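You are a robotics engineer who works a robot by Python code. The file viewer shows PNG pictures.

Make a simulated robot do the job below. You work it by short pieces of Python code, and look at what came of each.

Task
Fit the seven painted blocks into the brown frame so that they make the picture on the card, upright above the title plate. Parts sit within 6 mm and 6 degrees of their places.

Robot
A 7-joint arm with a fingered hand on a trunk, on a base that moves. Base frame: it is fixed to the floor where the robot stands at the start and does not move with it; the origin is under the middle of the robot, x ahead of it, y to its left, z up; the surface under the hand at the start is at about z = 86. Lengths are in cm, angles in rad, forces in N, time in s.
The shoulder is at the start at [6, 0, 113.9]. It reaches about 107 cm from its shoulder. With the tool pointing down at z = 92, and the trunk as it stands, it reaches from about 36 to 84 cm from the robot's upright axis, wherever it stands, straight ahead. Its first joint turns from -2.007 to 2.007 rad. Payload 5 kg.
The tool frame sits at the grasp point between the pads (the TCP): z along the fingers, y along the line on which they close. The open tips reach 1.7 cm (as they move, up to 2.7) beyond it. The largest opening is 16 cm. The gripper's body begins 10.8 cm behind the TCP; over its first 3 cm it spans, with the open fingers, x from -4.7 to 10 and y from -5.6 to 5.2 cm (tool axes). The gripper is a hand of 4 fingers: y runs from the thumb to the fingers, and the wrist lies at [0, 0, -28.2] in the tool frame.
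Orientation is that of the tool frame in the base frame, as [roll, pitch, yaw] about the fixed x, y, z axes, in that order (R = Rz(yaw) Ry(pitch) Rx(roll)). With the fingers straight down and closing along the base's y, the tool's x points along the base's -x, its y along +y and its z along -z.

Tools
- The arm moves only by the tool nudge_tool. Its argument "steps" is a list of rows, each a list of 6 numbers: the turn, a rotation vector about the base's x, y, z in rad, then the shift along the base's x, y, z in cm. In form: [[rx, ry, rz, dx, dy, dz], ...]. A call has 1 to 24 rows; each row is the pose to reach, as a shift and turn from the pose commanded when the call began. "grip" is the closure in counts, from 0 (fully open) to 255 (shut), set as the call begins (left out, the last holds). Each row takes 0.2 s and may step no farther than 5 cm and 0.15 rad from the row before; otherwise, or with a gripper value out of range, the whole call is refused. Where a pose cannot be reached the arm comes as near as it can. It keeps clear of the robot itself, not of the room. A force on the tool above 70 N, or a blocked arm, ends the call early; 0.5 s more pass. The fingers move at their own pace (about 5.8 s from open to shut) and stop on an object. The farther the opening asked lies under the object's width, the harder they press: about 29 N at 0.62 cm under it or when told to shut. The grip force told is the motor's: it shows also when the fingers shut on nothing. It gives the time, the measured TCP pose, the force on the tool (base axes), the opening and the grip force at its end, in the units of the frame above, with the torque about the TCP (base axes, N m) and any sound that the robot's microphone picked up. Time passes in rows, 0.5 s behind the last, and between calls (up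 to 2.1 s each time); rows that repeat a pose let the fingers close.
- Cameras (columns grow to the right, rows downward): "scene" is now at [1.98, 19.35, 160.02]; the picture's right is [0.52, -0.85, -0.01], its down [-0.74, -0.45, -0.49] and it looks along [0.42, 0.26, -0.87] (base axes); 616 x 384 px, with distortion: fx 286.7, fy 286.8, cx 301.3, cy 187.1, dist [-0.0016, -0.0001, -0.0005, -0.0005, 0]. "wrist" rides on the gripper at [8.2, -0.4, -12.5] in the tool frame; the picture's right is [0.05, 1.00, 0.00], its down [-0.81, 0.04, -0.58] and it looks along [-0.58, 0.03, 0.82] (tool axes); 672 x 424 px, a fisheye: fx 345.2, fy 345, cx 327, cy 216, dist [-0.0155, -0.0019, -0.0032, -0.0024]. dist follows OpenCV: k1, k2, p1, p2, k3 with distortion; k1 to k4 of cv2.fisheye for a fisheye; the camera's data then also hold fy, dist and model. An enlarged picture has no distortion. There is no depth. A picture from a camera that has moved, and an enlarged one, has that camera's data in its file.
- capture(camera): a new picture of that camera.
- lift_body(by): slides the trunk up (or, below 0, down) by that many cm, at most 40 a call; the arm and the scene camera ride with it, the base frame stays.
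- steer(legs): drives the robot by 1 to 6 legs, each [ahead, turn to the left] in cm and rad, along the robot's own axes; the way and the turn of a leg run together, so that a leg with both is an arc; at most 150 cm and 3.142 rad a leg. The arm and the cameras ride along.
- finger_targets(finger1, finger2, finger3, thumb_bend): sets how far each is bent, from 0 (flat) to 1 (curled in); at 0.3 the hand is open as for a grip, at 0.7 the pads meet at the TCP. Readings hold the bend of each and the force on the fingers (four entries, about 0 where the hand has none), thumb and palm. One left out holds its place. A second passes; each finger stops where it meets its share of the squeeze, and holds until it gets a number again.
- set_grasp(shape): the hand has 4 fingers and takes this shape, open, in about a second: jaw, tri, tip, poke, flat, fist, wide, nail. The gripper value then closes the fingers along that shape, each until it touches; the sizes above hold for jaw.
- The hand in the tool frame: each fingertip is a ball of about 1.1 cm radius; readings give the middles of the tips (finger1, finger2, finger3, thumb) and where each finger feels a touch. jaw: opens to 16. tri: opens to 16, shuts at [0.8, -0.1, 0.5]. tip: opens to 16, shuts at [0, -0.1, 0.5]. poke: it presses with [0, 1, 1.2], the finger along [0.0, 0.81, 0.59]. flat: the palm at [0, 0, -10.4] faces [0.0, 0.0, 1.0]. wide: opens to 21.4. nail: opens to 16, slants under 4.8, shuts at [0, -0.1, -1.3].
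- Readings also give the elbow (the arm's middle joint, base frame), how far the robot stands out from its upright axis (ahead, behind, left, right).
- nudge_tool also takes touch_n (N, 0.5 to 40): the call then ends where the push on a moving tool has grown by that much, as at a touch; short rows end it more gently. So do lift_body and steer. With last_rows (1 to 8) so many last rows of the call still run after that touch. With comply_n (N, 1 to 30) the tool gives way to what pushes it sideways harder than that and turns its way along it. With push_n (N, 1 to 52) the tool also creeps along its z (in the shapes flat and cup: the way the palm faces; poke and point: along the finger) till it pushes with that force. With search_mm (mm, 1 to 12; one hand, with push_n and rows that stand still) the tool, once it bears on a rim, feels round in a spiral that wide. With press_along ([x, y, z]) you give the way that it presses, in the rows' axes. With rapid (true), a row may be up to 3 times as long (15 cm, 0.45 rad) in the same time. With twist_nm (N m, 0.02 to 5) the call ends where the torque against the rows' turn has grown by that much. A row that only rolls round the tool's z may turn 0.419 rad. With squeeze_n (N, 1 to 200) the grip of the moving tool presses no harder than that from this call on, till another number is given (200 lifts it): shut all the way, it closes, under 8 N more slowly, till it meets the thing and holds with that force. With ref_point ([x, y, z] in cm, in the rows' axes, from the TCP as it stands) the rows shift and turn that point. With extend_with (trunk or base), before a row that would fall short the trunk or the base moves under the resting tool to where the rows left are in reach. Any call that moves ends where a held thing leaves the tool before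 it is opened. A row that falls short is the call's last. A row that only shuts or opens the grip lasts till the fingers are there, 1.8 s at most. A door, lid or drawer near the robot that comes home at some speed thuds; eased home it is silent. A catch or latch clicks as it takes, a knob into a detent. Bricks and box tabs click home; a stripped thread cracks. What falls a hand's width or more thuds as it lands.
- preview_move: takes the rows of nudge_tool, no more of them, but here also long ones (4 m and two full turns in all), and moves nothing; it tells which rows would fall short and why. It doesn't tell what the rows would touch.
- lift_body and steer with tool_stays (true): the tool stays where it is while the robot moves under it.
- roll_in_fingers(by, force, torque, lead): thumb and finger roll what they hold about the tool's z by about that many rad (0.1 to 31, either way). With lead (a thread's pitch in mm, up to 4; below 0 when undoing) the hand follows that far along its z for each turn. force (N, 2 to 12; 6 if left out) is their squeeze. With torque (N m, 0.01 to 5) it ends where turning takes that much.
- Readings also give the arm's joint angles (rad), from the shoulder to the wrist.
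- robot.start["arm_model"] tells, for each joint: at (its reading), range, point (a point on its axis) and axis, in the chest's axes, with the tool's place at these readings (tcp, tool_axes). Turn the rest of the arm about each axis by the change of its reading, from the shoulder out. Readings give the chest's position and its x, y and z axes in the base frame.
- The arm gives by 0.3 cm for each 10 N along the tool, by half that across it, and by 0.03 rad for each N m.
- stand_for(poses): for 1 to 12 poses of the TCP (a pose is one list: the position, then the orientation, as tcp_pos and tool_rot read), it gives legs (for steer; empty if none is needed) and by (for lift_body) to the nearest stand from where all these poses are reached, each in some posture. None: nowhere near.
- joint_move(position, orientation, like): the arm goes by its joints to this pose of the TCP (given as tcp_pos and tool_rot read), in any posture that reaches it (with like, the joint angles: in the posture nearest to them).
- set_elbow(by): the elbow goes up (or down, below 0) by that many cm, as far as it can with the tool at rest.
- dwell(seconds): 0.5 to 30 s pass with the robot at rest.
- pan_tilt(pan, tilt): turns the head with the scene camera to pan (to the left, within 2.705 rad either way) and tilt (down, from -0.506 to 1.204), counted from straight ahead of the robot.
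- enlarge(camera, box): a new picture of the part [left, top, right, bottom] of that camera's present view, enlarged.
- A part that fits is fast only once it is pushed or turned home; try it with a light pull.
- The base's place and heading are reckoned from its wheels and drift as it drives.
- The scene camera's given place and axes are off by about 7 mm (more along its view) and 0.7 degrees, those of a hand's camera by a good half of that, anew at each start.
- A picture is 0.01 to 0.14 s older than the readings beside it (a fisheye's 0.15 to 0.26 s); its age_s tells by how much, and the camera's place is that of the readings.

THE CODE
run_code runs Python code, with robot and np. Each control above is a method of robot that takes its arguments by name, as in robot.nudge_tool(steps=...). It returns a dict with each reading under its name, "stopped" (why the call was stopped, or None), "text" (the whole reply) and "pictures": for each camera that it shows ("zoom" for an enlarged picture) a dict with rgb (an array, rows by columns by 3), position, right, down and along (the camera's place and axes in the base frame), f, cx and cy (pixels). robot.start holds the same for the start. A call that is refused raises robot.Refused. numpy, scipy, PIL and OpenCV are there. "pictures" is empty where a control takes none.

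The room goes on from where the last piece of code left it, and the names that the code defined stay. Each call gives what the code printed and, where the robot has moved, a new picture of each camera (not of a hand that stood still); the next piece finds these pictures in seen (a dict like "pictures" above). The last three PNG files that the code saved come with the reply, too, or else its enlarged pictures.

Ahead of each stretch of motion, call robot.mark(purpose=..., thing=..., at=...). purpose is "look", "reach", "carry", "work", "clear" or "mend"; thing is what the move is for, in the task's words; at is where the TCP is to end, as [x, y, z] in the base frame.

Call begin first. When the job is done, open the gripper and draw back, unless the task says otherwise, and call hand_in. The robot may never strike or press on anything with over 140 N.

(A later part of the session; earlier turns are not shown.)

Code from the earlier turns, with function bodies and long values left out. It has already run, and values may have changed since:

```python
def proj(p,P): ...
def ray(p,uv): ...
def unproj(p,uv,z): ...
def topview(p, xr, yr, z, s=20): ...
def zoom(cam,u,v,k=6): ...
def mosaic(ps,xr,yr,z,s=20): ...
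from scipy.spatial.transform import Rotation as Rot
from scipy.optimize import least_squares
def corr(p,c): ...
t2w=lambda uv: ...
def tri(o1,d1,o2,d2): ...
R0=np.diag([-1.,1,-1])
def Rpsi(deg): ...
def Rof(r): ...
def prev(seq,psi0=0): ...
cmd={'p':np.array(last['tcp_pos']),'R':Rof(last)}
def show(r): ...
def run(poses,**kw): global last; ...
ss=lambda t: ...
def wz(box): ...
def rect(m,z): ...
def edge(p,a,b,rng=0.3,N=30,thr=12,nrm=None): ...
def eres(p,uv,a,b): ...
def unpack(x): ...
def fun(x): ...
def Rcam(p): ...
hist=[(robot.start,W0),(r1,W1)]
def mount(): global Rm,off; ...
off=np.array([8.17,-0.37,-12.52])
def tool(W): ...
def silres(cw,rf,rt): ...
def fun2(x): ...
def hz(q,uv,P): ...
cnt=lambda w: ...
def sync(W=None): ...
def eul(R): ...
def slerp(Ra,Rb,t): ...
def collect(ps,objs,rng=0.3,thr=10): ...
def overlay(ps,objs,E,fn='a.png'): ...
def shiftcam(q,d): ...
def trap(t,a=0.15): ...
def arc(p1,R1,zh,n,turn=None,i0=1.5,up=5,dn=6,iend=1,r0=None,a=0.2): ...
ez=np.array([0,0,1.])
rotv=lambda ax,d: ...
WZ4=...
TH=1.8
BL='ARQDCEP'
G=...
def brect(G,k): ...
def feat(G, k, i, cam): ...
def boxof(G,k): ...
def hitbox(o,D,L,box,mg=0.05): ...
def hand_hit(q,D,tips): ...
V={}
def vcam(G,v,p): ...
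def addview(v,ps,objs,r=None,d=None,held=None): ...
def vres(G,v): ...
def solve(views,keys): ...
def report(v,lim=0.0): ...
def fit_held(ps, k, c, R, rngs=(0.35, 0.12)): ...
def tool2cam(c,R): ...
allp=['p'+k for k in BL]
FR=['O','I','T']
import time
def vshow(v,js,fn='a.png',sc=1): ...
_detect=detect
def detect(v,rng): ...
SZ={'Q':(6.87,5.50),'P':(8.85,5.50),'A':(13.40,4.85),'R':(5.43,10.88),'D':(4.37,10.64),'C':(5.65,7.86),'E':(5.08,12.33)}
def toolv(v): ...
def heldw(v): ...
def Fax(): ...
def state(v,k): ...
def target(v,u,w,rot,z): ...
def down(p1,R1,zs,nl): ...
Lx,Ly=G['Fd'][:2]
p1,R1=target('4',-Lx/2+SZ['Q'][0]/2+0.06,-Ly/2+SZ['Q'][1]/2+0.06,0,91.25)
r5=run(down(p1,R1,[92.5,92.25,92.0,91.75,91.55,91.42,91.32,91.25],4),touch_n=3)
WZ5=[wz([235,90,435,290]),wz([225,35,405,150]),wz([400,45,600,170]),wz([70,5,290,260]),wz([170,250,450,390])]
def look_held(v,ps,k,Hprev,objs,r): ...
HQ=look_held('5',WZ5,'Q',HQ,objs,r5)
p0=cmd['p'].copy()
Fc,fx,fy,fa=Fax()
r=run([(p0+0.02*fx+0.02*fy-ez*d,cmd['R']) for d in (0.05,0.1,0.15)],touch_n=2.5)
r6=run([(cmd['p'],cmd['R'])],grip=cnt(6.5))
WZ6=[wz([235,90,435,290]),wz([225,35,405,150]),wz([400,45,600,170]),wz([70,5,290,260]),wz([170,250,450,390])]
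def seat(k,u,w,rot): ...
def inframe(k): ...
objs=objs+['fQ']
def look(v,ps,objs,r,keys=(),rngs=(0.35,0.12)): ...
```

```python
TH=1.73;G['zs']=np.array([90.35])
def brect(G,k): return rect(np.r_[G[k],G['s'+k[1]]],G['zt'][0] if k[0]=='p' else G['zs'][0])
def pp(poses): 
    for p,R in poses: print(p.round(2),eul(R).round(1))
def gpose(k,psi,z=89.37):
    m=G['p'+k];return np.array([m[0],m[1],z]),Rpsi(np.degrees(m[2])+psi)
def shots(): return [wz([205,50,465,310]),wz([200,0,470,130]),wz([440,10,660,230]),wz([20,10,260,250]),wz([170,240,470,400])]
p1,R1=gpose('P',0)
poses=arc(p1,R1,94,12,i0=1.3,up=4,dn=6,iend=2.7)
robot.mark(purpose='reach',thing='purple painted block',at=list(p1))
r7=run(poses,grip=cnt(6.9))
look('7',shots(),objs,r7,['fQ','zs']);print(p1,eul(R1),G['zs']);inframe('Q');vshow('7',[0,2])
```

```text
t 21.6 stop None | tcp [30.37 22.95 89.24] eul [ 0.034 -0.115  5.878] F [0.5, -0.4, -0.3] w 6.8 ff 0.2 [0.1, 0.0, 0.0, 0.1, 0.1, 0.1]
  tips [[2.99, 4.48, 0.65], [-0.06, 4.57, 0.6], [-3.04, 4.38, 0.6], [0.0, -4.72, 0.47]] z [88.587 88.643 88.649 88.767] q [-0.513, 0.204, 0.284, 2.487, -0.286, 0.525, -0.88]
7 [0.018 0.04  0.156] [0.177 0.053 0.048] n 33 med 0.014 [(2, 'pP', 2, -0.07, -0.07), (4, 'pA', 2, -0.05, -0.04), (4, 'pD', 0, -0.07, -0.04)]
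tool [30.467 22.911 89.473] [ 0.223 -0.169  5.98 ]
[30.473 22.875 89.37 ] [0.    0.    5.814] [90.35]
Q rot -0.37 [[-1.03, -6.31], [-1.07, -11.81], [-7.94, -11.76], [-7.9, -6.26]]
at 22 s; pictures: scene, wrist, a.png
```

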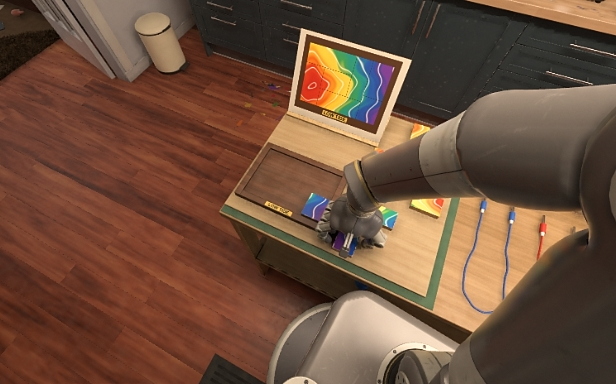

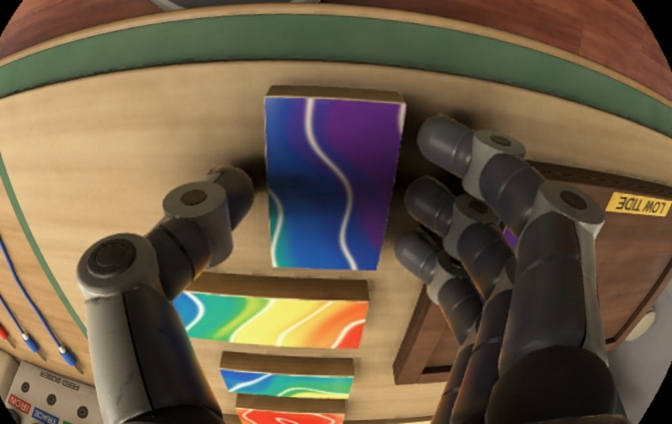

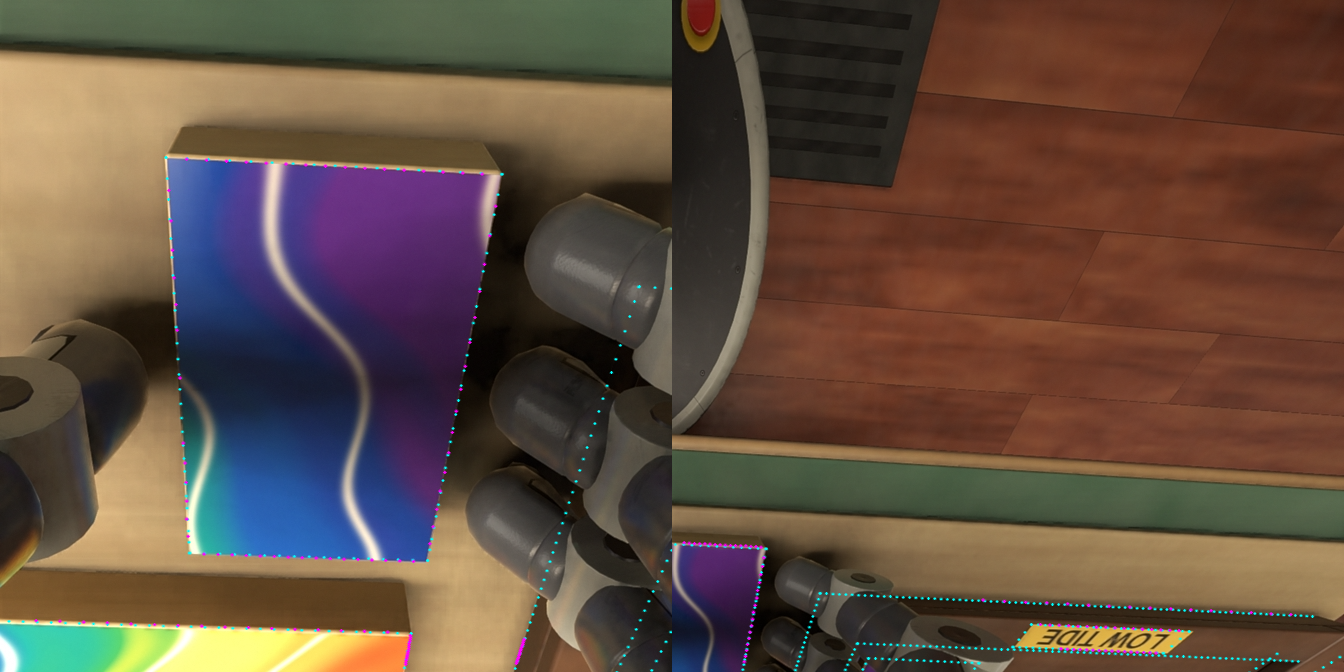

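```python
G['bl']=np.array([0.03])
def vres(G,v):
    vw=V[v];out=[]
    if 'cache' not in vw or vw['cache'][0] is not vw['E']:
        L=[]
        for j,k,i,uv in vw['E']+vw['man']:
            p=vw['ps'][j];d=np.c_[(uv[:,0]-p['cx'])/p['f'],(uv[:,1]-p['cy'])/p['f'],np.ones(len(uv))];d/=np.linalg.norm(d,axis=1,keepdims=True);h=len(d)//2
            L.append((k,i,np.array([d[:h].mean(0),d[h:].mean(0)])))
        vw['cache']=(vw['E'],L)
    q=vcam(G,v,vw['ps'][0]);Rc=Rcam(q);o=q['position'];memo={}
    for k,i,d in vw['cache'][1]:
        if (k,i) not in memo:
            a,b=feat(G,k,i,o)
            if k[0] in 'pf' and v[0] in 'S0':
                e=(b-a)/np.linalg.norm(b-a);e=np.array([-e[1],e[0],0])*G['bl'][0];a=a+e;b=b+e
            a=a-o;b=b-o;n=np.array([a[1]*b[2]-a[2]*b[1],a[2]*b[0]-a[0]*b[2],a[0]*b[1]-a[1]*b[0]])
            memo[k,i]=Rc.T@n/np.linalg.norm(n)*np.linalg.norm(a+b)/2
        out.append(d@memo[k,i])
    return np.array(out).reshape(-1,2)
def solve(views,keys):
    nk=len(keys);keys=list(keys)+['v'+v for v in views];sz=np.cumsum([0]+[len(G[k]) for k in keys]);G0={k:G[k].copy() for k in G}
    def up(x): 
        H=dict(G0);H.update({k:x[sz[i]:sz[i+1]] for i,k in enumerate(keys)});return H
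    x0=np.concatenate([G[k] for k in keys])
    Wt={v:np.array([{'I':0.04,'O':0.025}.get(e[1],0.015) for e in V[v]['E']+V[v]['man']])*V[v].get('k',1) for v in views}
    def parts(x):
        H=up(x);res=[]
        for v in views:
            e=(vres(H,v)/Wt[v][:,None]).ravel()
            res.append(np.r_[np.sign(e)*np.sqrt(4*np.log1p(e*e/4)),H['v'+v]/(np.array([.08]*3+[.002]*3) if V[v]['w'] else np.array([.7]*3+[.01]*3))])
        res.append((x-x0)/3)
        if 'cw' in keys: res.append(np.r_[H['cw'][:3]/0.25,H['cw'][3:]/0.005,silres(H['cw'],1.0,1.2)])
        return res
    ps_=parts(x0);rz=np.cumsum([0]+[len(p) for p in ps_]);Sp=np.zeros((rz[-1],len(x0)),bool)
    for i in range(len(views)): Sp[rz[i]:rz[i+1],:sz[nk]]=1;Sp[rz[i]:rz[i+1],sz[nk+i]:sz[nk+i+1]]=1
    Sp[rz[len(views)]:rz[len(views)+1]]=np.eye(len(x0));Sp[rz[len(views)+1]:,:sz[nk]]=1
    f=lambda x:np.concatenate(parts(x));groups=[[i] for i in range(sz[nk])]+[list(range(sz[nk]+j,len(x0),6)) for j in range(6)]
    def jac(x):
        f0=f(x);J=np.zeros(Sp.shape)
        for g_ in groups:
            y=x.copy();y[g_]+=1e-6;J[:,g_]=((f(y)-f0)/1e-6)[:,None]*Sp[:,g_]
        return J
    s=least_squares(f,x0,jac,x_scale='jac',max_nfev=25,ftol=1e-5);G.update({k:v.copy() for k,v in up(s.x).items()});return s.cost
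def full(pr=True):
    ks=['cw','zt','zs','F','Fd','T','bl']+allp+['s'+k for k in BL]+[k for k in G if k[0]=='f']
    print('cost',solve(list(V),ks))
    if pr: print({k:G[k].round(3).tolist() for k in ks})
V['5']['held']=V['4']['held']
t0=time.time();full();print(time.time()-t0)
for v in V:
    report(v,0.06)
    if V[v]['w']: print('   ',toolv(v)[0],V[v]['r']['tcp_pos'])
inframe('Q');print(mount().mean(0))
```

```text
cost 157.2558011200284
{'cw': [-0.246, -0.07, 0.173, -0.01, 0.001, 0.005], 'zt': [89.038], 'zs': [90.275], 'F': [36.345, 43.494, 0.101], 'Fd': [16.055, 23.662, 1.785, 89.304, 88.536], 'T': [-8.909, -0.031, 1.305, 7.986], 'bl': [-0.001], 'pA': [69.345, 18.656, 0.144], 'pR': [58.01, 23.145, 0.103], 'pQ': [59.87, 9.794, 0.102], 'pD': [49.056, 22.253, 0.106], 'pC': [50.424, 8.814, 0.104], 'pE': [40.215, 20.337, 0.099], 'pP': [30.453, 22.842, 0.103], 'sA': [13.443, 4.832], 'sR': [5.474, 10.868], 'sQ': [6.798, 5.437], 'sD': [4.382, 10.606], 'sC': [5.627, 7.824], 'sE': [5.095, 12.291], 'sP': [8.81, 5.431], 'fQ': [32.856, 34.052, 0.095]}
5.933176040649414
S0 [ 1.298  0.436 -0.09 ] [-0.209  0.321  0.222] n 127 med 0.014 []
0 [-0.03  -0.035 -0.045] [-0.015  0.065  0.005] n 57 med 0.016 [(0, 'pD', 2, 0.09, 0.09), (2, 'O', 1, -0.06, -0.06)]
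    [ 44.248 -14.586 116.877] [44.23, -14.59, 116.82]
1 [ 0.026 -0.018  0.027] [-0.032 -0.056 -0.116] n 26 med 0.006 [(1, 'O', 0, 0.08, 0.03)]
    [58.717  9.353 96.577] [58.65, 9.31, 96.61]
2 [-0.025  0.109 -0.074] [-0.044 -0.029  0.062] n 22 med 0.005 []
    [59.565  9.702 89.128] [59.48, 9.75, 89.09]
4 [-0.057 -0.111 -0.112] [ 0.071 -0.016 -0.035] n 34 med 0.004 []
    [32.618 34.179 92.617] [32.43, 34.34, 92.6]
5 [-0.034  0.032  0.101] [ 0.034 -0.03  -0.032] n 25 med 0.005 []
    [32.399 34.038 91.271] [32.3, 34.03, 91.18]
6 [ 0.096 -0.011  0.039] [ 0.007 -0.079  0.018] n 39 med 0.005 [(3, 'fQ', 2, -0.06, -0.06)]
    [32.416 34.034 91.097] [32.38, 34.12, 91.08]
7 [0.008 0.029 0.066] [0.08  0.045 0.063] n 33 med 0.012 [(2, 'pP', 2, -0.07, -0.06)]
    [30.458 22.882 89.381] [30.37, 22.95, 89.24]
Q rot -0.35 [[-0.98, -6.31], [-1.01, -11.81], [-7.88, -11.77], [-7.85, -6.27]]
[  8.102  -0.428 -12.537]
at 22 s; pictures: none, as the robot has not moved
```

```python
SZ={'Q':(6.87,5.50),'P':(8.87,5.50),'A':(13.44,4.87),'R':(5.46,10.9),'D':(4.40,10.65),'C':(5.66,7.87),'E':(5.11,12.33)}
def grip(k,v,dz=0.23):
    cmd['p'],cmd['R']=toolv(v);p=cmd['p'].copy();p[2]=G['zt'][0]+dz;R=cmd['R']
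    r=run([(p,R)]*5,grip=255,squeeze_n=10);print(r.get('touch'))
    ff=r['finger forces'];assert ff[4]>5 and ff[1]>1,'grip'
    m=G['p'+k];c=R.T@(np.array([m[0],m[1],G['zt'][0]])-p);c[1]=-0.06
    rel=np.round((np.degrees(m[2])-eul(R)[2])/90)*90
    cc,RR=tool2cam(c,R.T@rotv(ez,eul(R)[2]+rel))
    return (cc-RR[:,2]*TH/2,RR,np.r_[G['s'+k],TH]/2)
HP=grip('P','7');objs=[k for k in objs if k!='pP']
Fc,fx,fy,fa=Fax();Lx,Ly=G['Fd'][:2]
p1=Fc+fx*(Lx/2-SZ['P'][0]/2+0.2)+fy*(-Ly/2+2.75+0.1)+ez*92.7
robot.mark(purpose='carry',thing='purple painted block',at=[p1[0],p1[1],91.1])
r8=run(arc(p1,Rpsi(fa-180),95,24,turn=-180,i0=2,up=6,dn=7,iend=3,r0=0.8,a=0.08))
def shots(): return [wz([205,40,465,310]),wz([180,0,490,130]),wz([400,40,620,260]),wz([50,40,280,260]),wz([170,240,470,400])]
HP=look_held('8',shots(),'P',HP,list(objs),r8);print(p1);vshow('8',[0,4])
```

```text
t 23.1 stop None | tcp [30.41 22.97 89.04] eul [ 0.034 -0.115  5.878] F [0.1, -0.1, 0.3] w 5.01 ff 10.2 [2.6, 3.2, 3.1, 0.0, 8.9, 0.1]
  tips [[3.03, 3.61, 0.56], [0.02, 3.6, 0.65], [-3.02, 3.61, 0.61], [0.05, -3.7, 0.43]] z [88.476 88.392 88.438 88.608] q [-0.515, 0.208, 0.283, 2.487, -0.288, 0.52, -0.874]
[[2.97, 2.69, 0.63], [-0.08, 2.72, 0.62], [-2.95, 2.67, 0.52], [0.0, -2.79, 0.43]]
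t 28.4 stop None | tcp [41.07 35.28 92.45] eul [  -0.492   -0.057 -174.213] F [-1.1, -0.5, -1.0] w 5.01 ff 10.2 [2.6, 3.3, 3.3, 0.0, 9.2, 0.0]
  tips [[3.03, 3.61, 0.56], [0.02, 3.6, 0.65], [-3.02, 3.61, 0.61], [0.05, -3.7, 0.43]] z [91.856 91.769 91.812 92.052] q [-0.974, 0.424, -0.199, 1.998, -0.096, 0.833, 1.955]
held [0.014 0.024 0.115] [ 0.174  0.35  -0.012] [(0, 30, 0.001), (1, 21, -0.01), (2, 29, 0.002), (3, 19, -0.005)]
8 [ 0.238 -0.117  0.111] [ 0.193 -0.011  0.025] n 27 med 0.008 [(2, 'pD', 0, 0.06, 0.07), (4, 'O', 2, 0.03, 0.05)]
tool [41.213 35.033 92.522] [  -0.766   -0.034 -174.194] block eul [ -0.704   0.466 179.98 ] in tool [-0.001 -0.035  0.98 ]
bottom corners (fx,fy,z-rim) [[-0.44, -11.6, 1.3], [-0.44, -6.1, 1.37], [8.43, -6.1, 1.44], [8.43, -11.6, 1.38]] walls [ 8.027 11.831]
[41.027 34.943 92.7  ]
at 28 s; pictures: scene, wrist, a.png
```

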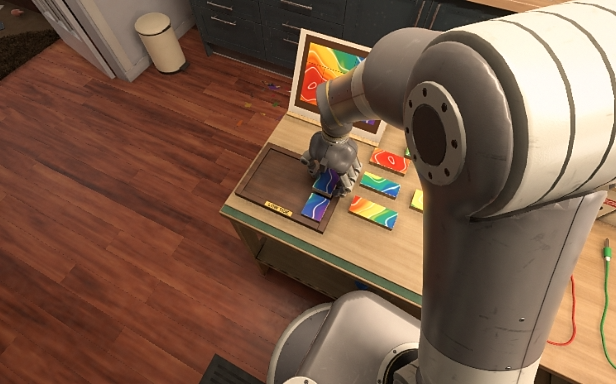

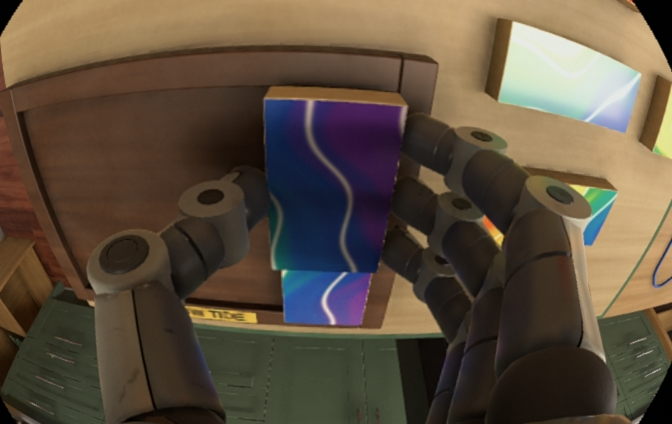

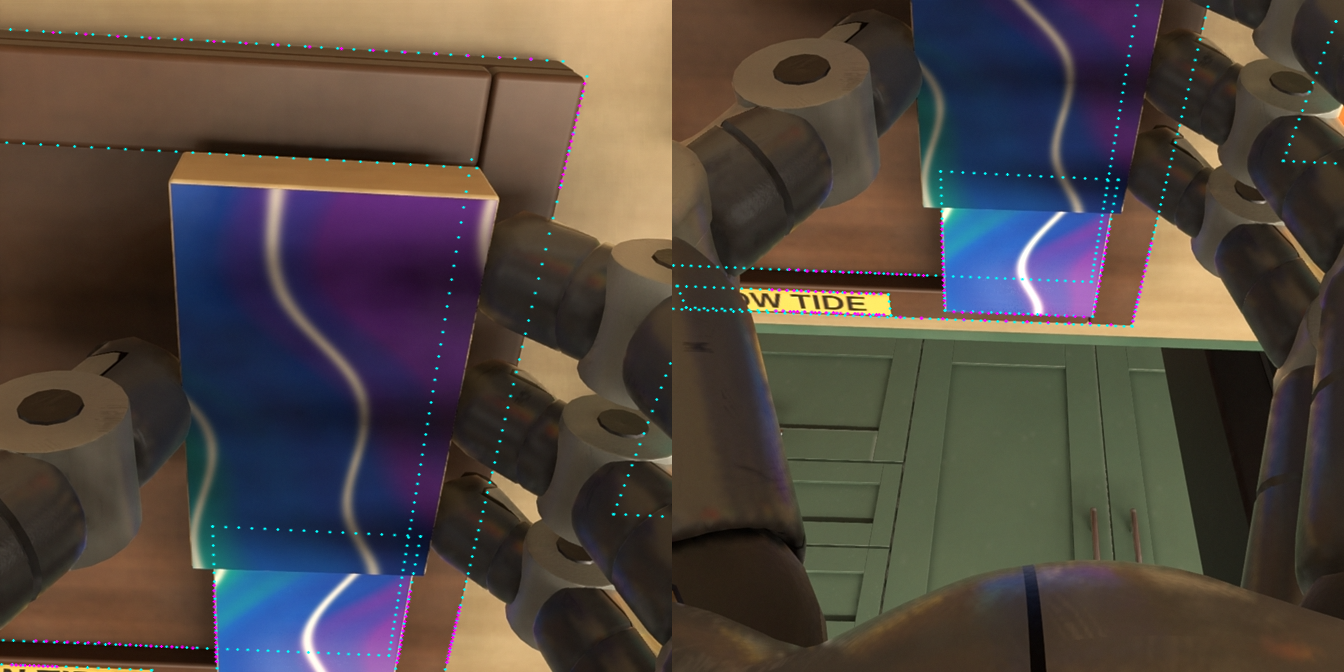

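```python
full();inframe('Q');report('8',0.05)
def refit(v,k):
    H=V[v]['held'];H,_=fit_held(V[v]['ps'][:1],k,H[0]+H[1][:,2]*TH/2,H[1]);V[v]['held']=H;state(v,k);return H
HP=refit('8','P');print(toolv('7')[0][2]-G['zt'][0],toolv('2')[0][2]-G['zt'][0],toolv('6')[0][2]-G['Fd'][3])
Fc,fx,fy,fa=Fax();Lx,Ly=G['Fd'][:2];zr=toolv('6')[0][2]
p1,R1=target('8',Lx/2-SZ['P'][0]/2-0.08,-Ly/2+2.75+0.07,180,zr+0.03);print(p1,eul(R1))
R1=Rpsi(eul(R1)[2])
r9=run(down(p1,R1,zr+np.array([1.4,1.25,1.0,0.7,0.45,0.27,0.14,0.05]),3),touch_n=3)
HP=look_held('9',shots(),'P',HP,list(objs),r9);vshow('9',[0,1])
```

```text
cost 175.14668045650663
{'cw': [-0.242, -0.08, 0.127, -0.01, 0.001, 0.004], 'zt': [89.061], 'zs': [90.314], 'F': [36.277, 43.486, 0.102], 'Fd': [16.054, 23.641, 1.785, 89.312, 88.543], 'T': [-8.907, -0.02, 1.303, 7.981], 'bl': [-0.002], 'pA': [69.251, 18.677, 0.145], 'pR': [57.928, 23.157, 0.104], 'pQ': [59.8, 9.813, 0.103], 'pD': [48.973, 22.259, 0.106], 'pC': [50.36, 8.825, 0.105], 'pE': [40.156, 20.341, 0.101], 'pP': [30.394, 22.843, 0.103], 'sA': [13.426, 4.829], 'sR': [5.472, 10.865], 'sQ': [6.792, 5.437], 'sD': [4.351, 10.605], 'sC': [5.625, 7.823], 'sE': [5.095, 12.293], 'sP': [8.808, 5.432], 'fQ': [32.777, 34.054, 0.096]}
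Q rot -0.34 [[-0.99, -6.3], [-1.02, -11.8], [-7.89, -11.76], [-7.86, -6.26]]
8 [ 0.144 -0.098  0.088] [0.093 0.005 0.025] n 27 med 0.006 []
held [-0.008 -0.003  0.018] [ 0.042  0.114 -0.021] [(0, 30, 0.003), (1, 20, -0.003), (2, 29, 0.002), (3, 20, -0.004)]
tool [41.115 35.031 92.503] [  -0.668   -0.06  -174.194] block eul [ -0.618   0.556 179.94 ] in tool [ 0.044 -0.045  0.931]
bottom corners (fx,fy,z-rim) [[-0.43, -11.58, 1.32], [-0.43, -6.08, 1.38], [8.44, -6.09, 1.47], [8.44, -11.59, 1.41]] walls [ 8.027 11.821]
0.30977742576376954 0.05176208722917863 1.7677577234229886
[40.659 34.84  91.11 ] [  -0.05    -0.616 -174.14 ]
t 30.4 stop None | tcp [40.39 34.8  91.07] eul [   0.378    0.172 -174.099] F [-0.9, -0.2, -0.4] w 5.01 ff 10.5 [2.7, 3.3, 3.3, 0.0, 9.2, 0.0]
  tips [[3.03, 3.61, 0.56], [0.02, 3.6, 0.65], [-3.02, 3.61, 0.61], [0.05, -3.7, 0.43]] z [90.543 90.444 90.475 90.616] q [-0.991, 0.443, -0.204, 2.014, -0.098, 0.799, 1.981]
held [-0.006 -0.003  0.014] [-0.03   0.002 -0.077] [(0, 12, 0.002), (1, 20, -0.002), (2, 30, 0.001), (3, 18, -0.004)]
9 [ 0.084 -0.235  0.013] [0.292 0.145 0.139] n 28 med 0.006 [(4, 'O', 2, 0.02, 0.05)]
tool [40.569 34.726 91.112] [   0.089    0.147 -174.138] block eul [  0.107   0.766 179.927] in tool [ 0.049 -0.049  0.917]
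bottom corners (fx,fy,z-rim) [[-1.0, -11.85, -0.04], [-0.99, -6.35, -0.05], [7.88, -6.36, 0.07], [7.87, -11.86, 0.08]] walls [ 8.027 11.821]
at 30 s; pictures: scene, wrist, a.png
```

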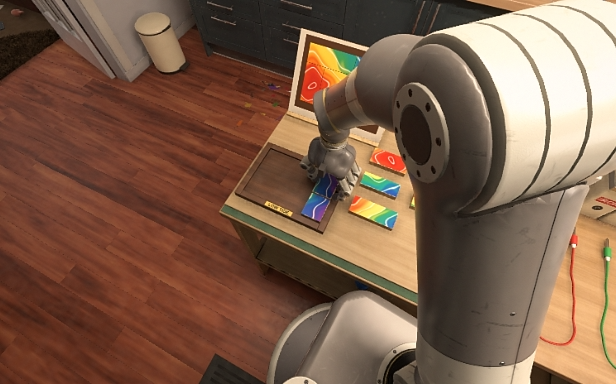

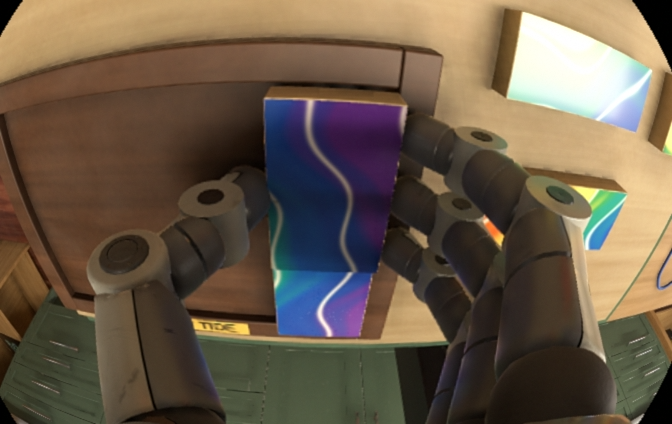

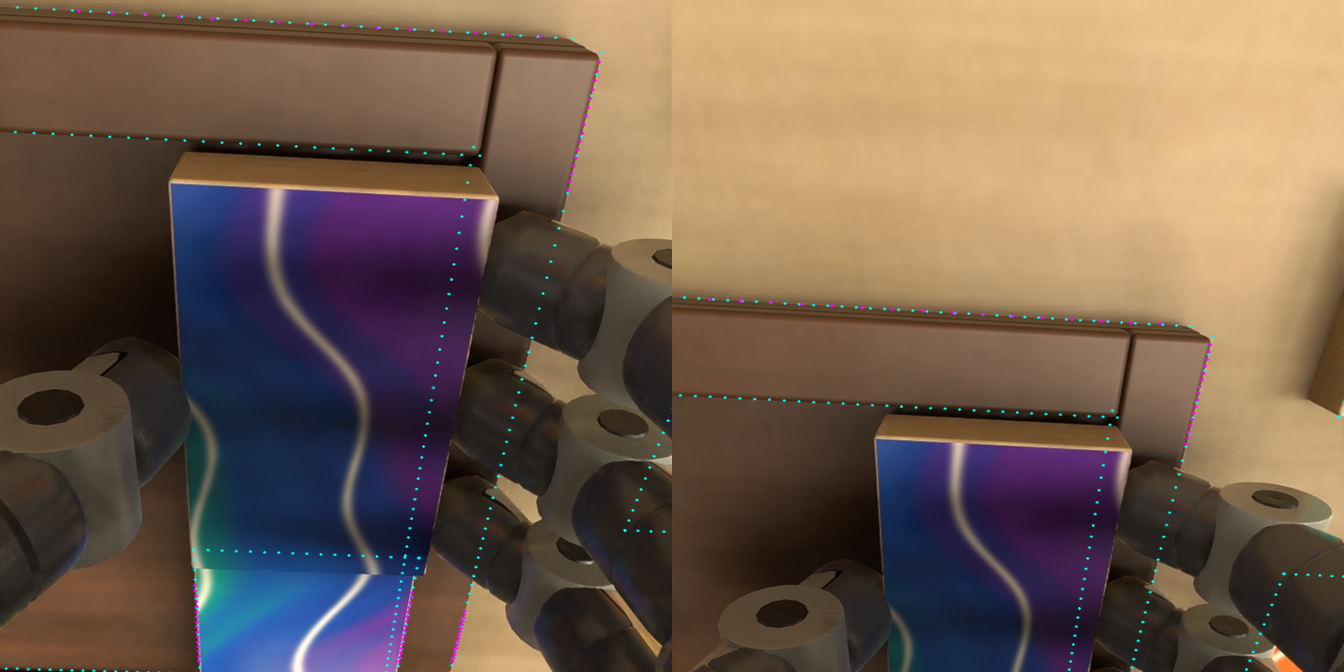

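```python
def gaps(v,k):
    Fc,fx,fy,fa=Fax();c,R=heldw(v);P=c+rect([0,0,0,*SZ[k]],-TH/2)@R.T
    u=(P-Fc)@fx;w=(P-Fc)@fy;return u.min(),u.max(),w.min(),w.max()
cc,RR=tool2cam(np.array([0,-0.06,0.2]),R0.T);HP0=(cc-RR[:,2]*TH/2,RR,HP[2])
cmd['p'],cmd['R']=toolv('9');p0=cmd['p'].copy()
r10=run([(p0+(0.05*fx+0.09*fy)*s_-ez*d,cmd['R']) for s_,d in ((0.7,0.0),(1,0.03),(1,0.06))],touch_n=2.5)
look_held('10',shots(),'P',HP0,list(objs),r10);g_=gaps('10','P');print(g_)
if g_[1]<Lx/2-0.02 and g_[2]>-Ly/2+0.015:
    robot.mark(purpose='clear',thing='purple painted block',at=[p0[0],p0[1],95])
    r11=run([(cmd['p'],cmd['R'])],grip=cnt(6.4))
    seat('P',(g_[0]+g_[1])/2,(g_[2]+g_[3])/2,180);objs=objs+['fP']
    look('11',shots(),objs,r11,['fP']);inframe('P');vshow('11',[0,4])
else: vshow('10',[0,4])
```

```text
t 31.5 stop stopped in row 3: the force on the tool changed by as much as was asked; the commanded pose now lies on the row's line, as far along as the tool got | tcp [40.38 34.82 91.04] eul [   0.378    0.172 -174.099] F [0.0, 0.0, 0.6] w 5.01 ff 9.8 [2.6, 3.2, 4.5, 0.0, 9.3, 0.0]
  tips [[3.03, 3.61, 0.56], [0.02, 3.6, 0.65], [-3.02, 3.61, 0.61], [0.05, -3.7, 0.43]] z [90.513 90.414 90.445 90.586] q [-0.991, 0.445, -0.204, 2.012, -0.098, 0.801, 1.981]
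held [-0.026  0.01   0.118] [ 0.008  0.407 -0.08 ] [(0, 14, 0.002), (1, 21, -0.006), (2, 30, 0.002), (3, 17, -0.012)]
10 [ 0.075 -0.152  0.033] [0.133 0.095 0.12 ] n 28 med 0.005 [(4, 'O', 2, 0.01, 0.06)]
tool [40.566 34.797 91.103] [   0.297    0.148 -174.088] block eul [  0.305   0.555 179.988] in tool [ 0.032 -0.05   0.947]
bottom corners (fx,fy,z-rim) [[-1.01, -11.79, -0.05], [-1.01, -6.29, -0.08], [7.86, -6.29, 0.01], [7.86, -11.79, 0.04]] walls [ 8.027 11.821]
(np.float64(-1.011151413384894), np.float64(7.859909410128885), np.float64(-11.790991650854297), np.float64(-6.289143334989519))
t 33.0 stop None | tcp [40.38 34.82 91.04] eul [   0.378    0.172 -174.099] F [-0.4, 0.2, 0.5] w 6.43 ff 0.1 [0.0, 0.5, 0.3, 0.1, 0.0, 0.0]
  tips [[3.0, 4.19, 0.6], [0.04, 4.29, 0.5], [-2.99, 4.46, 0.58], [0.01, -4.42, 0.35]] z [90.477 90.568 90.48  90.661] q [-0.991, 0.445, -0.204, 2.014, -0.098, 0.799, 1.981]
11 [ 0.092 -0.136  0.003] [0.105 0.16  0.101] n 45 med 0.005 [(0, 'fP', 0, -0.06, -0.05), (4, 'O', 2, 0.02, 0.08), (4, 'fP', 0, -0.07, -0.06)]
tool [40.566 34.803 91.077] [   0.283    0.124 -174.143]
P rot 180.18 [[-1.02, -11.71], [-1.04, -6.21], [7.83, -6.18], [7.85, -11.68]]
at 33 s; pictures: scene, wrist, a.png
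```

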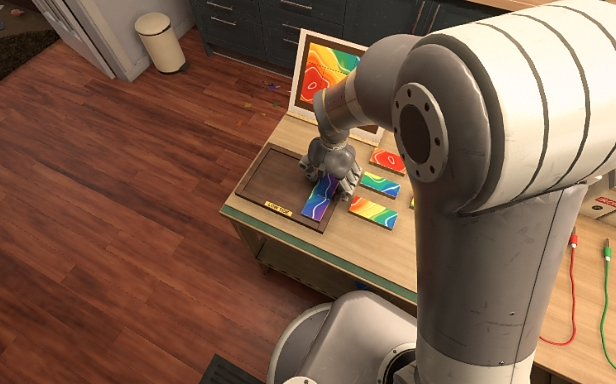

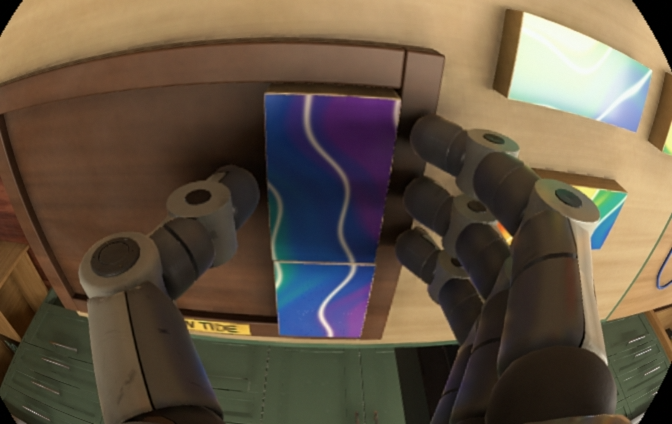

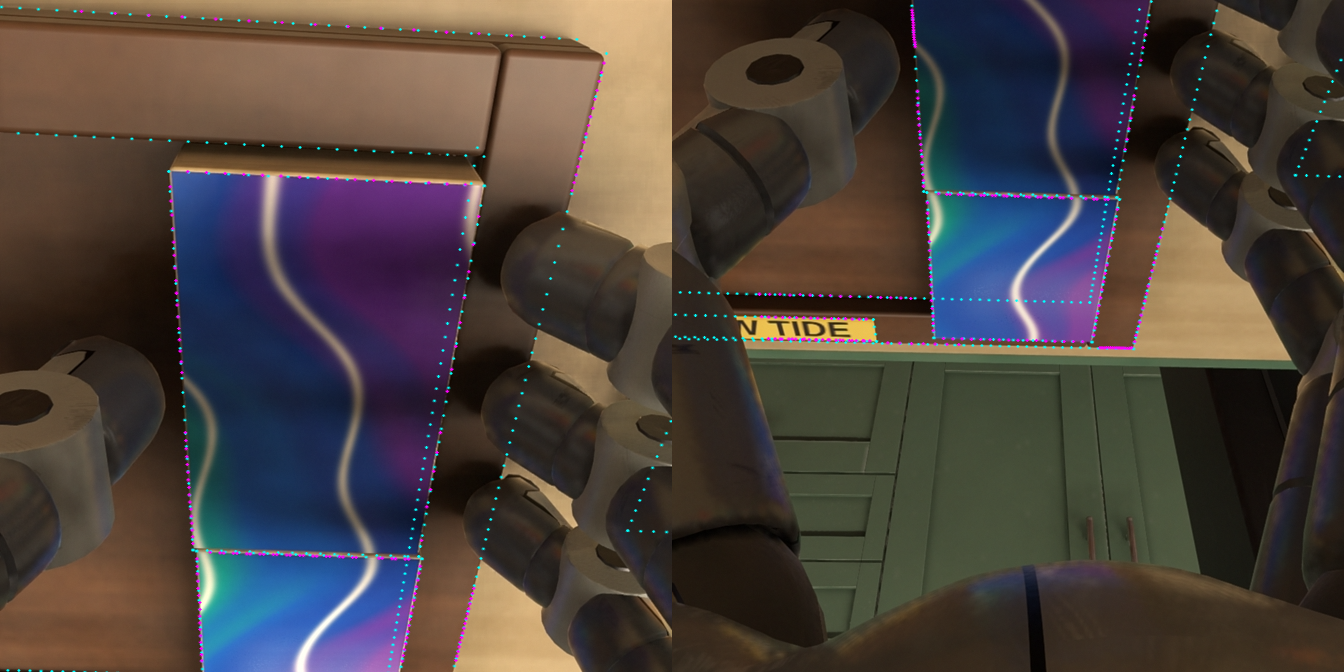

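```python
def arc(p1,R1,zh,n,turn=None,i0=1.5,up=5,dn=6,iend=1,r0=None,a=0.2,rend=None):
    p0=cmd['p'].copy();Ra=cmd['R'];out=[]
    if turn is None: turn=(eul(R1)[2]-eul(Ra)[2]+180)%360-180
    else: turn=turn+(eul(R1)[2]-eul(Ra)[2]-turn+180)%360-180
    Rz=lambda d:Rot.from_euler('z',d,degrees=True).as_matrix()
    Rb=Rz(-turn)@R1; r0=i0 if r0 is None else r0; rend=iend if rend is None else rend
    for i in range(1,n+1):
        s=ss((i-i0)/(n-iend-i0));p=p0+(p1-p0)*s
        p[2]=p0[2]+(zh-p0[2])*ss(i/up)+(p1[2]-zh)*ss((i-(n-dn))/dn)
        u=trap((i-r0)/(n-rend-r0),a);out.append((p,Rz(turn*u)@slerp(Ra,Rb,u)))
    return out
p1,R1=gpose('D',-90,G['zt'][0]+0.45)
poses=arc(p1,R1,94,18,i0=1.7,up=4,dn=7,iend=3)
robot.mark(purpose='reach',thing='narrow green-blue painted block',at=list(p1))
r12=run(poses,grip=cnt(5.8))
look('12',shots(),objs,r12);print(p1,eul(R1));full();report('12',0.05);print(toolv('12')[0]);inframe('P');inframe('Q');vshow('12',[0,3])
```

```text
t 37.0 stop None | tcp [48.97 22.32 89.6 ] eul [  0.034  -0.172 -83.858] F [-0.3, 0.6, 0.0] w 5.73 ff 0.0 [0.1, 0.1, 0.1, 0.0, 0.0, 0.1]
  tips [[2.98, 3.87, 0.62], [0.02, 3.91, 0.49], [-2.97, 3.87, 0.63], [0.01, -4.12, 0.39]] z [88.973 89.112 88.981 89.208] q [-0.435, 0.449, 0.07, 2.044, -0.258, 0.745, 0.25]
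12 [-0.047 -0.03   0.214] [ 0.067 -0.075  0.112] n 31 med 0.015 [(0, 'pD', 3, 0.05, 0.05), (0, 'pE', 0, 0.05, 0.05)]
tool [49.02  22.352 89.735] [  0.064  -0.21  -83.882]
[48.973 22.259 89.511] [  0.      0.    -83.938]
cost 257.63216654562314
{'cw': [-0.227, -0.085, 0.122, -0.01, 0.0, 0.002], 'zt': [89.032], 'zs': [90.298], 'F': [36.252, 43.52, 0.103], 'Fd': [16.06, 23.623, 1.783, 89.276, 88.505], 'T': [-8.911, -0.005, 1.302, 7.977], 'bl': [-0.002], 'pA': [69.227, 18.728, 0.146], 'pR': [57.897, 23.199, 0.101], 'pQ': [59.788, 9.85, 0.104], 'pD': [48.953, 22.289, 0.105], 'pC': [50.349, 8.858, 0.105], 'pE': [40.139, 20.377, 0.102], 'pP': [30.375, 22.878, 0.103], 'sA': [13.418, 4.84], 'sR': [5.436, 10.872], 'sQ': [6.783, 5.438], 'sD': [4.329, 10.617], 'sC': [5.623, 7.829], 'sE': [5.081, 12.314], 'sP': [8.828, 5.433], 'fQ': [32.743, 34.106, 0.097], 'fP': [40.544, 34.989, 3.247]}
12 [-0.075  0.005  0.197] [ 0.1   -0.094  0.086] n 31 med 0.01 [(0, 'pE', 0, 0.06, 0.05)]
[48.993 22.394 89.714]
P rot 180.17 [[-1.03, -11.69], [-1.05, -6.19], [7.82, -6.16], [7.84, -11.66]]
Q rot -0.3 [[-1.0, -6.27], [-1.03, -11.77], [-7.9, -11.74], [-7.87, -6.24]]
at 37 s; pictures: scene, wrist, a.png
```

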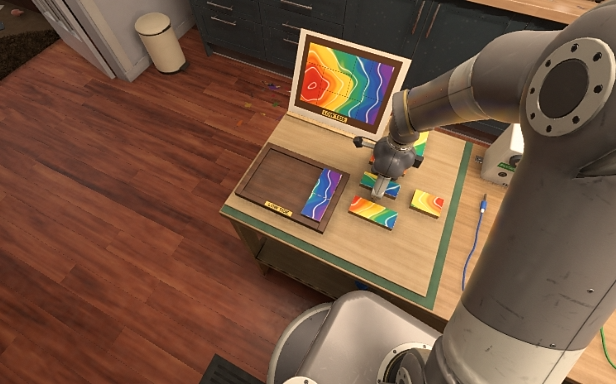

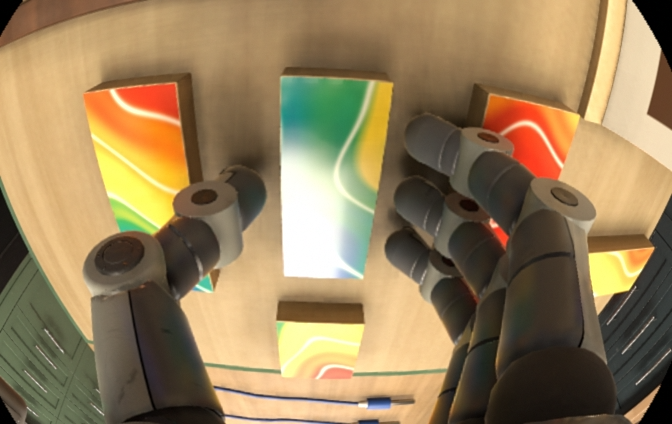

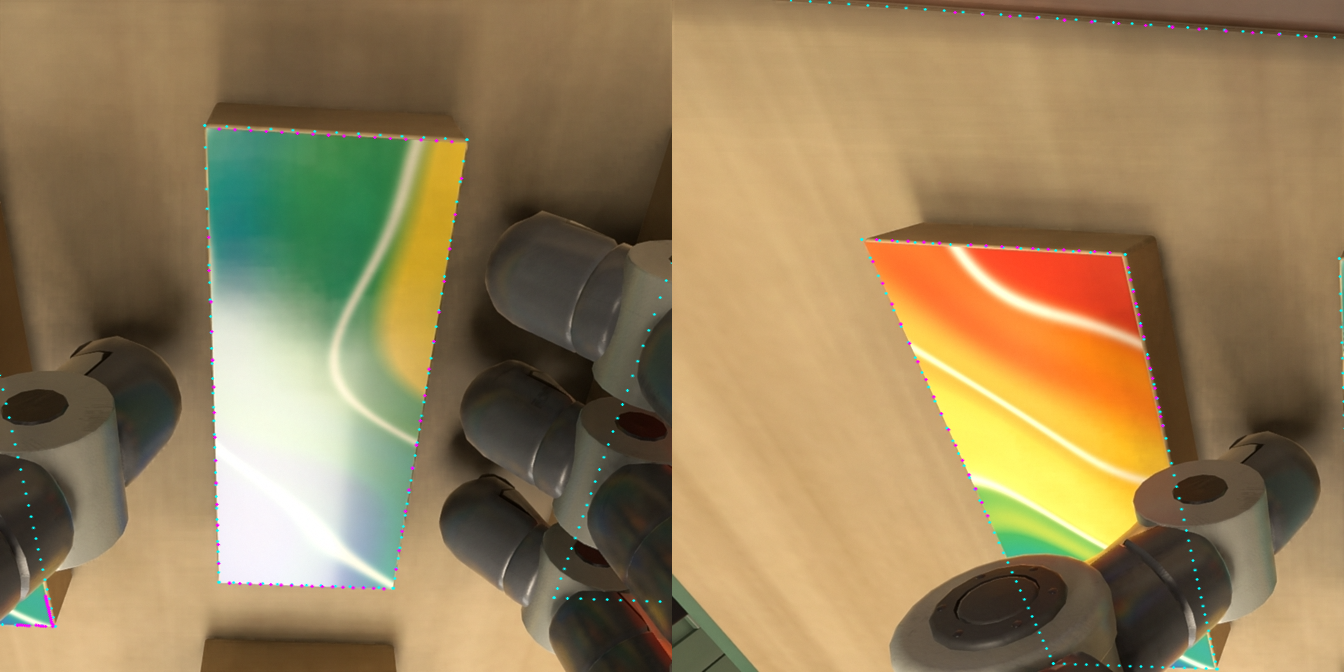

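```python
def grip(k,v,dz=0.23,dxy=0):
    cmd['p'],cmd['R']=toolv(v);p=cmd['p']+dxy;p[2]=G['zt'][0]+dz;R=cmd['R']
    r=run([(p,R)]*5,grip=255,squeeze_n=10);print(r.get('touch'))
    ff=r['finger forces'];assert ff[4]>5 and ff[1]>1,'grip'
    m=G['p'+k];c=R.T@(np.array([m[0],m[1],G['zt'][0]])-p);c[1]=-0.06;c[2]=0.2
    rel=np.round((np.degrees(m[2])-eul(R)[2])/90)*90
    cc,RR=tool2cam(c,R.T@rotv(ez,eul(R)[2]+rel))
    return (cc-RR[:,2]*TH/2,RR,np.r_[G['s'+k],TH]/2)
HD0=grip('D','12',0.27);objs=[k for k in objs if k!='pD']
Fc,fx,fy,fa=Fax();Lx,Ly=G['Fd'][:2]
p1=Fc+fx*2.5+fy*(-3.0)+ez*92.5
robot.mark(purpose='carry',thing='narrow green-blue painted block',at=[p1[0],p1[1],91.2])
r13=run(arc(p1,rotv(fx,-16)@Rpsi(fa),94.8,17,i0=2,up=5,dn=6,iend=2,r0=2,a=0.15,rend=0.5))
HD=look_held('13',shots(),'D',HD0,list(objs),r13);print(p1);vshow('13',[0,1])
```

```text
t 38.5 stop None | tcp [48.83 22.47 89.18] eul [  0.034  -0.172 -83.858] F [0.4, -0.3, 1.2] w 4.02 ff 10.1 [2.7, 3.0, 2.3, 0.0, 8.4, 0.1]
  tips [[2.99, 3.1, 0.53], [0.02, 2.93, 0.59], [-3.05, 3.17, 0.59], [0.04, -3.25, 0.38]] z [88.643 88.592 88.601 88.798] q [-0.436, 0.456, 0.07, 2.049, -0.257, 0.733, 0.257]
[[2.89, 2.18, 0.61], [-0.01, 2.21, 0.58], [-3.05, 2.17, 0.56], [0.05, -2.23, 0.41]]
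t 42.4 stop None | tcp [38.96 40.87 92.28] eul [-16.134   0.057   5.764] F [0.3, 0.7, 0.1] w 3.96 ff 10.1 [3.1, 3.0, 2.6, 0.0, 8.7, 0.0]
  tips [[3.03, 2.99, 0.68], [0.0, 2.92, 0.71], [-3.05, 3.17, 0.59], [0.04, -3.25, 0.38]] z [90.799 90.787 90.829 92.818] q [-0.737, 0.649, 0.36, 1.686, -0.799, 1.312, -0.742]
held [ 0.06  -0.109 -0.019] [-0.392  0.353  0.252] [(0, 28, 0.002), (1, 30, -0.004), (2, 23, 0.004), (3, 28, -0.001)]
13 [-0.129  0.03   0.028] [ 0.057 -0.111  0.017] n 34 med 0.013 [(3, 'pC', 2, -0.05, -0.06)]
tool [38.927 40.663 92.447] [-16.086  -0.009   5.827] block eul [-0.148 16.525 90.214] in tool [-0.211 -0.007  1.085]
bottom corners (fx,fy,z-rim) [[-2.75, -1.58, 0.66], [7.9, -1.54, 0.69], [7.91, -5.76, 1.94], [-2.73, -5.8, 1.91]] walls [ 8.03  11.811]
[39.046 40.792 92.5  ]
at 42 s; pictures: scene, wrist, a.png
```

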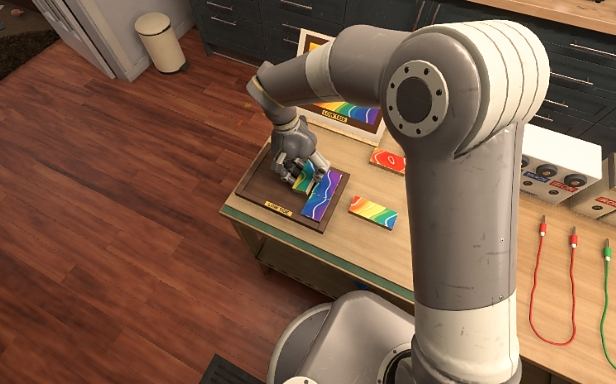

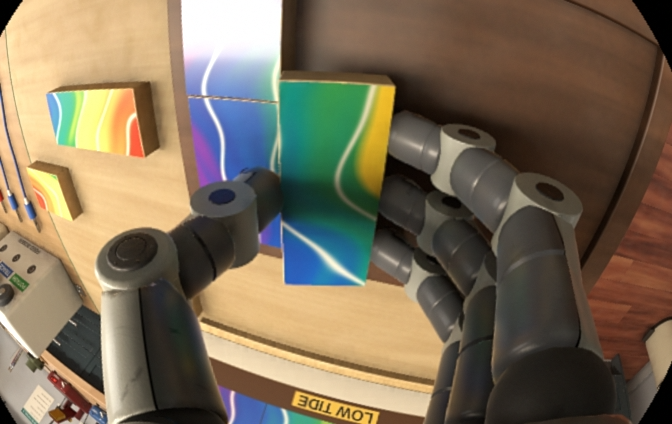

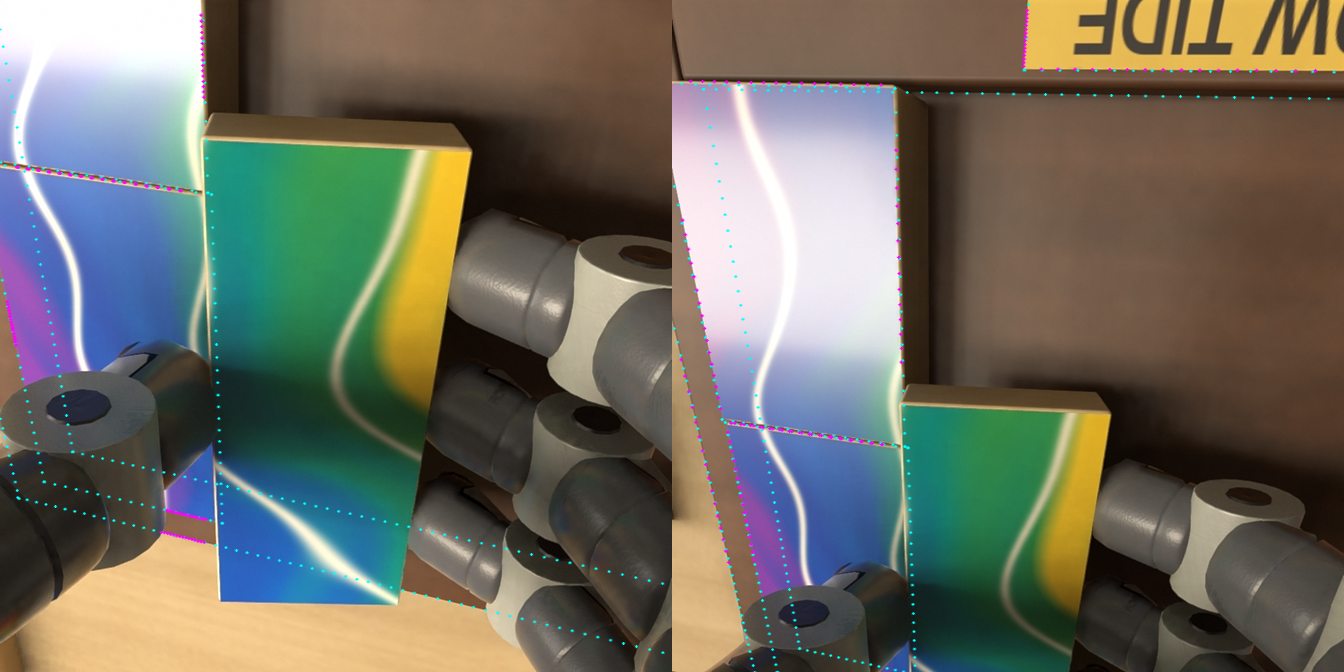

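```python
cmd['p'],cmd['R']=toolv('13');p0=cmd['p'].copy();p1=p0-0.09*fx-0.08*fy;R1=rotv(ez,-0.2)@cmd['R']
r=run(down(p1,R1,p0[2]-np.array([0.15,0.4,0.7,0.95,1.12,1.22,1.28]),3),touch_n=3)
look_held('14',shots(),'D',HD0,list(objs),r);g_=gaps('14','D');print(g_)
if toolv('14')[0][2]<91.35 and g_[1]<Lx/2-0.04 and g_[2]>-5.98:
    robot.mark(purpose='clear',thing='narrow green-blue painted block',at=[p1[0],p1[1],95])
    r15=run([(cmd['p']+ez*d,cmd['R']) for d in (0.03,0.08,0.1)],grip=cnt(5.2))
    seat('D',(g_[0]+g_[1])/2,g_[3]-2.2,90);objs=objs+['fD']
    look('15',shots(),objs,r15,['fD'],rngs=(0.3,0.1));inframe('D');vshow('15',[0,4])
else: vshow('14',[0,4])
```

```text
t 44.2 stop None | tcp [38.93 40.67 91.05] eul [-16.134   0.057   5.764] F [1.2, 0.1, -0.5] w 3.98 ff 10.6 [3.4, 3.5, 2.5, 0.1, 9.2, 0.0]
  tips [[3.03, 2.99, 0.68], [-0.01, 2.97, 0.54], [-3.03, 3.0, 0.59], [0.04, -3.25, 0.38]] z [89.569 89.706 89.647 91.588] q [-0.738, 0.667, 0.356, 1.696, -0.798, 1.281, -0.717]
held [ 0.02  -0.006  0.111] [-0.2    0.086  0.265] [(0, 28, -0.004), (1, 29, 0.001), (2, 22, -0.003), (3, 30, 0.0)]
14 [-0.066 -0.039  0.086] [0.09  0.056 0.142] n 44 med 0.009 [(1, 'fQ', 2, -0.05, -0.06)]
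tool [38.89  40.649 91.092] [-16.103   0.028   5.762] block eul [ 0.085 16.275 90.173] in tool [-0.105 -0.042  0.954]
bottom corners (fx,fy,z-rim) [[-2.9, -1.58, -0.53], [7.75, -1.55, -0.54], [7.76, -5.77, 0.69], [-2.89, -5.8, 0.7]] walls [ 8.03  11.811]
(np.float64(-2.8978044423312923), np.float64(7.764869737391869), np.float64(-5.800165331859986), np.float64(-1.548868241630937))
t 46.1 stop None | tcp [38.96 40.71 91.23] eul [-15.848   0.172   5.821] F [-0.7, 0.5, 4.1] w 5.19 ff 0.0 [2.2, 0.8, 0.7, 0.0, 0.1, 0.1]
  tips [[3.0, 3.8, 0.67], [-0.05, 3.77, 0.73], [-2.96, 3.75, 0.68], [0.0, -3.78, 0.37]] z [89.557 89.498 89.543 91.906] q [-0.737, 0.661, 0.358, 1.698, -0.796, 1.283, -0.721]
15 [-0.082  0.003 -0.063] [ 0.035 -0.115 -0.041] n 49 med 0.008 [(1, 'fQ', 2, -0.05, -0.05)]
tool [38.877 40.522 91.282] [-15.946   0.041   5.745]
D rot 91.73 [[-2.96, -1.68], [7.68, -1.36], [7.82, -5.76], [-2.83, -6.08]]
at 46 s; pictures: scene, wrist, a.png
```

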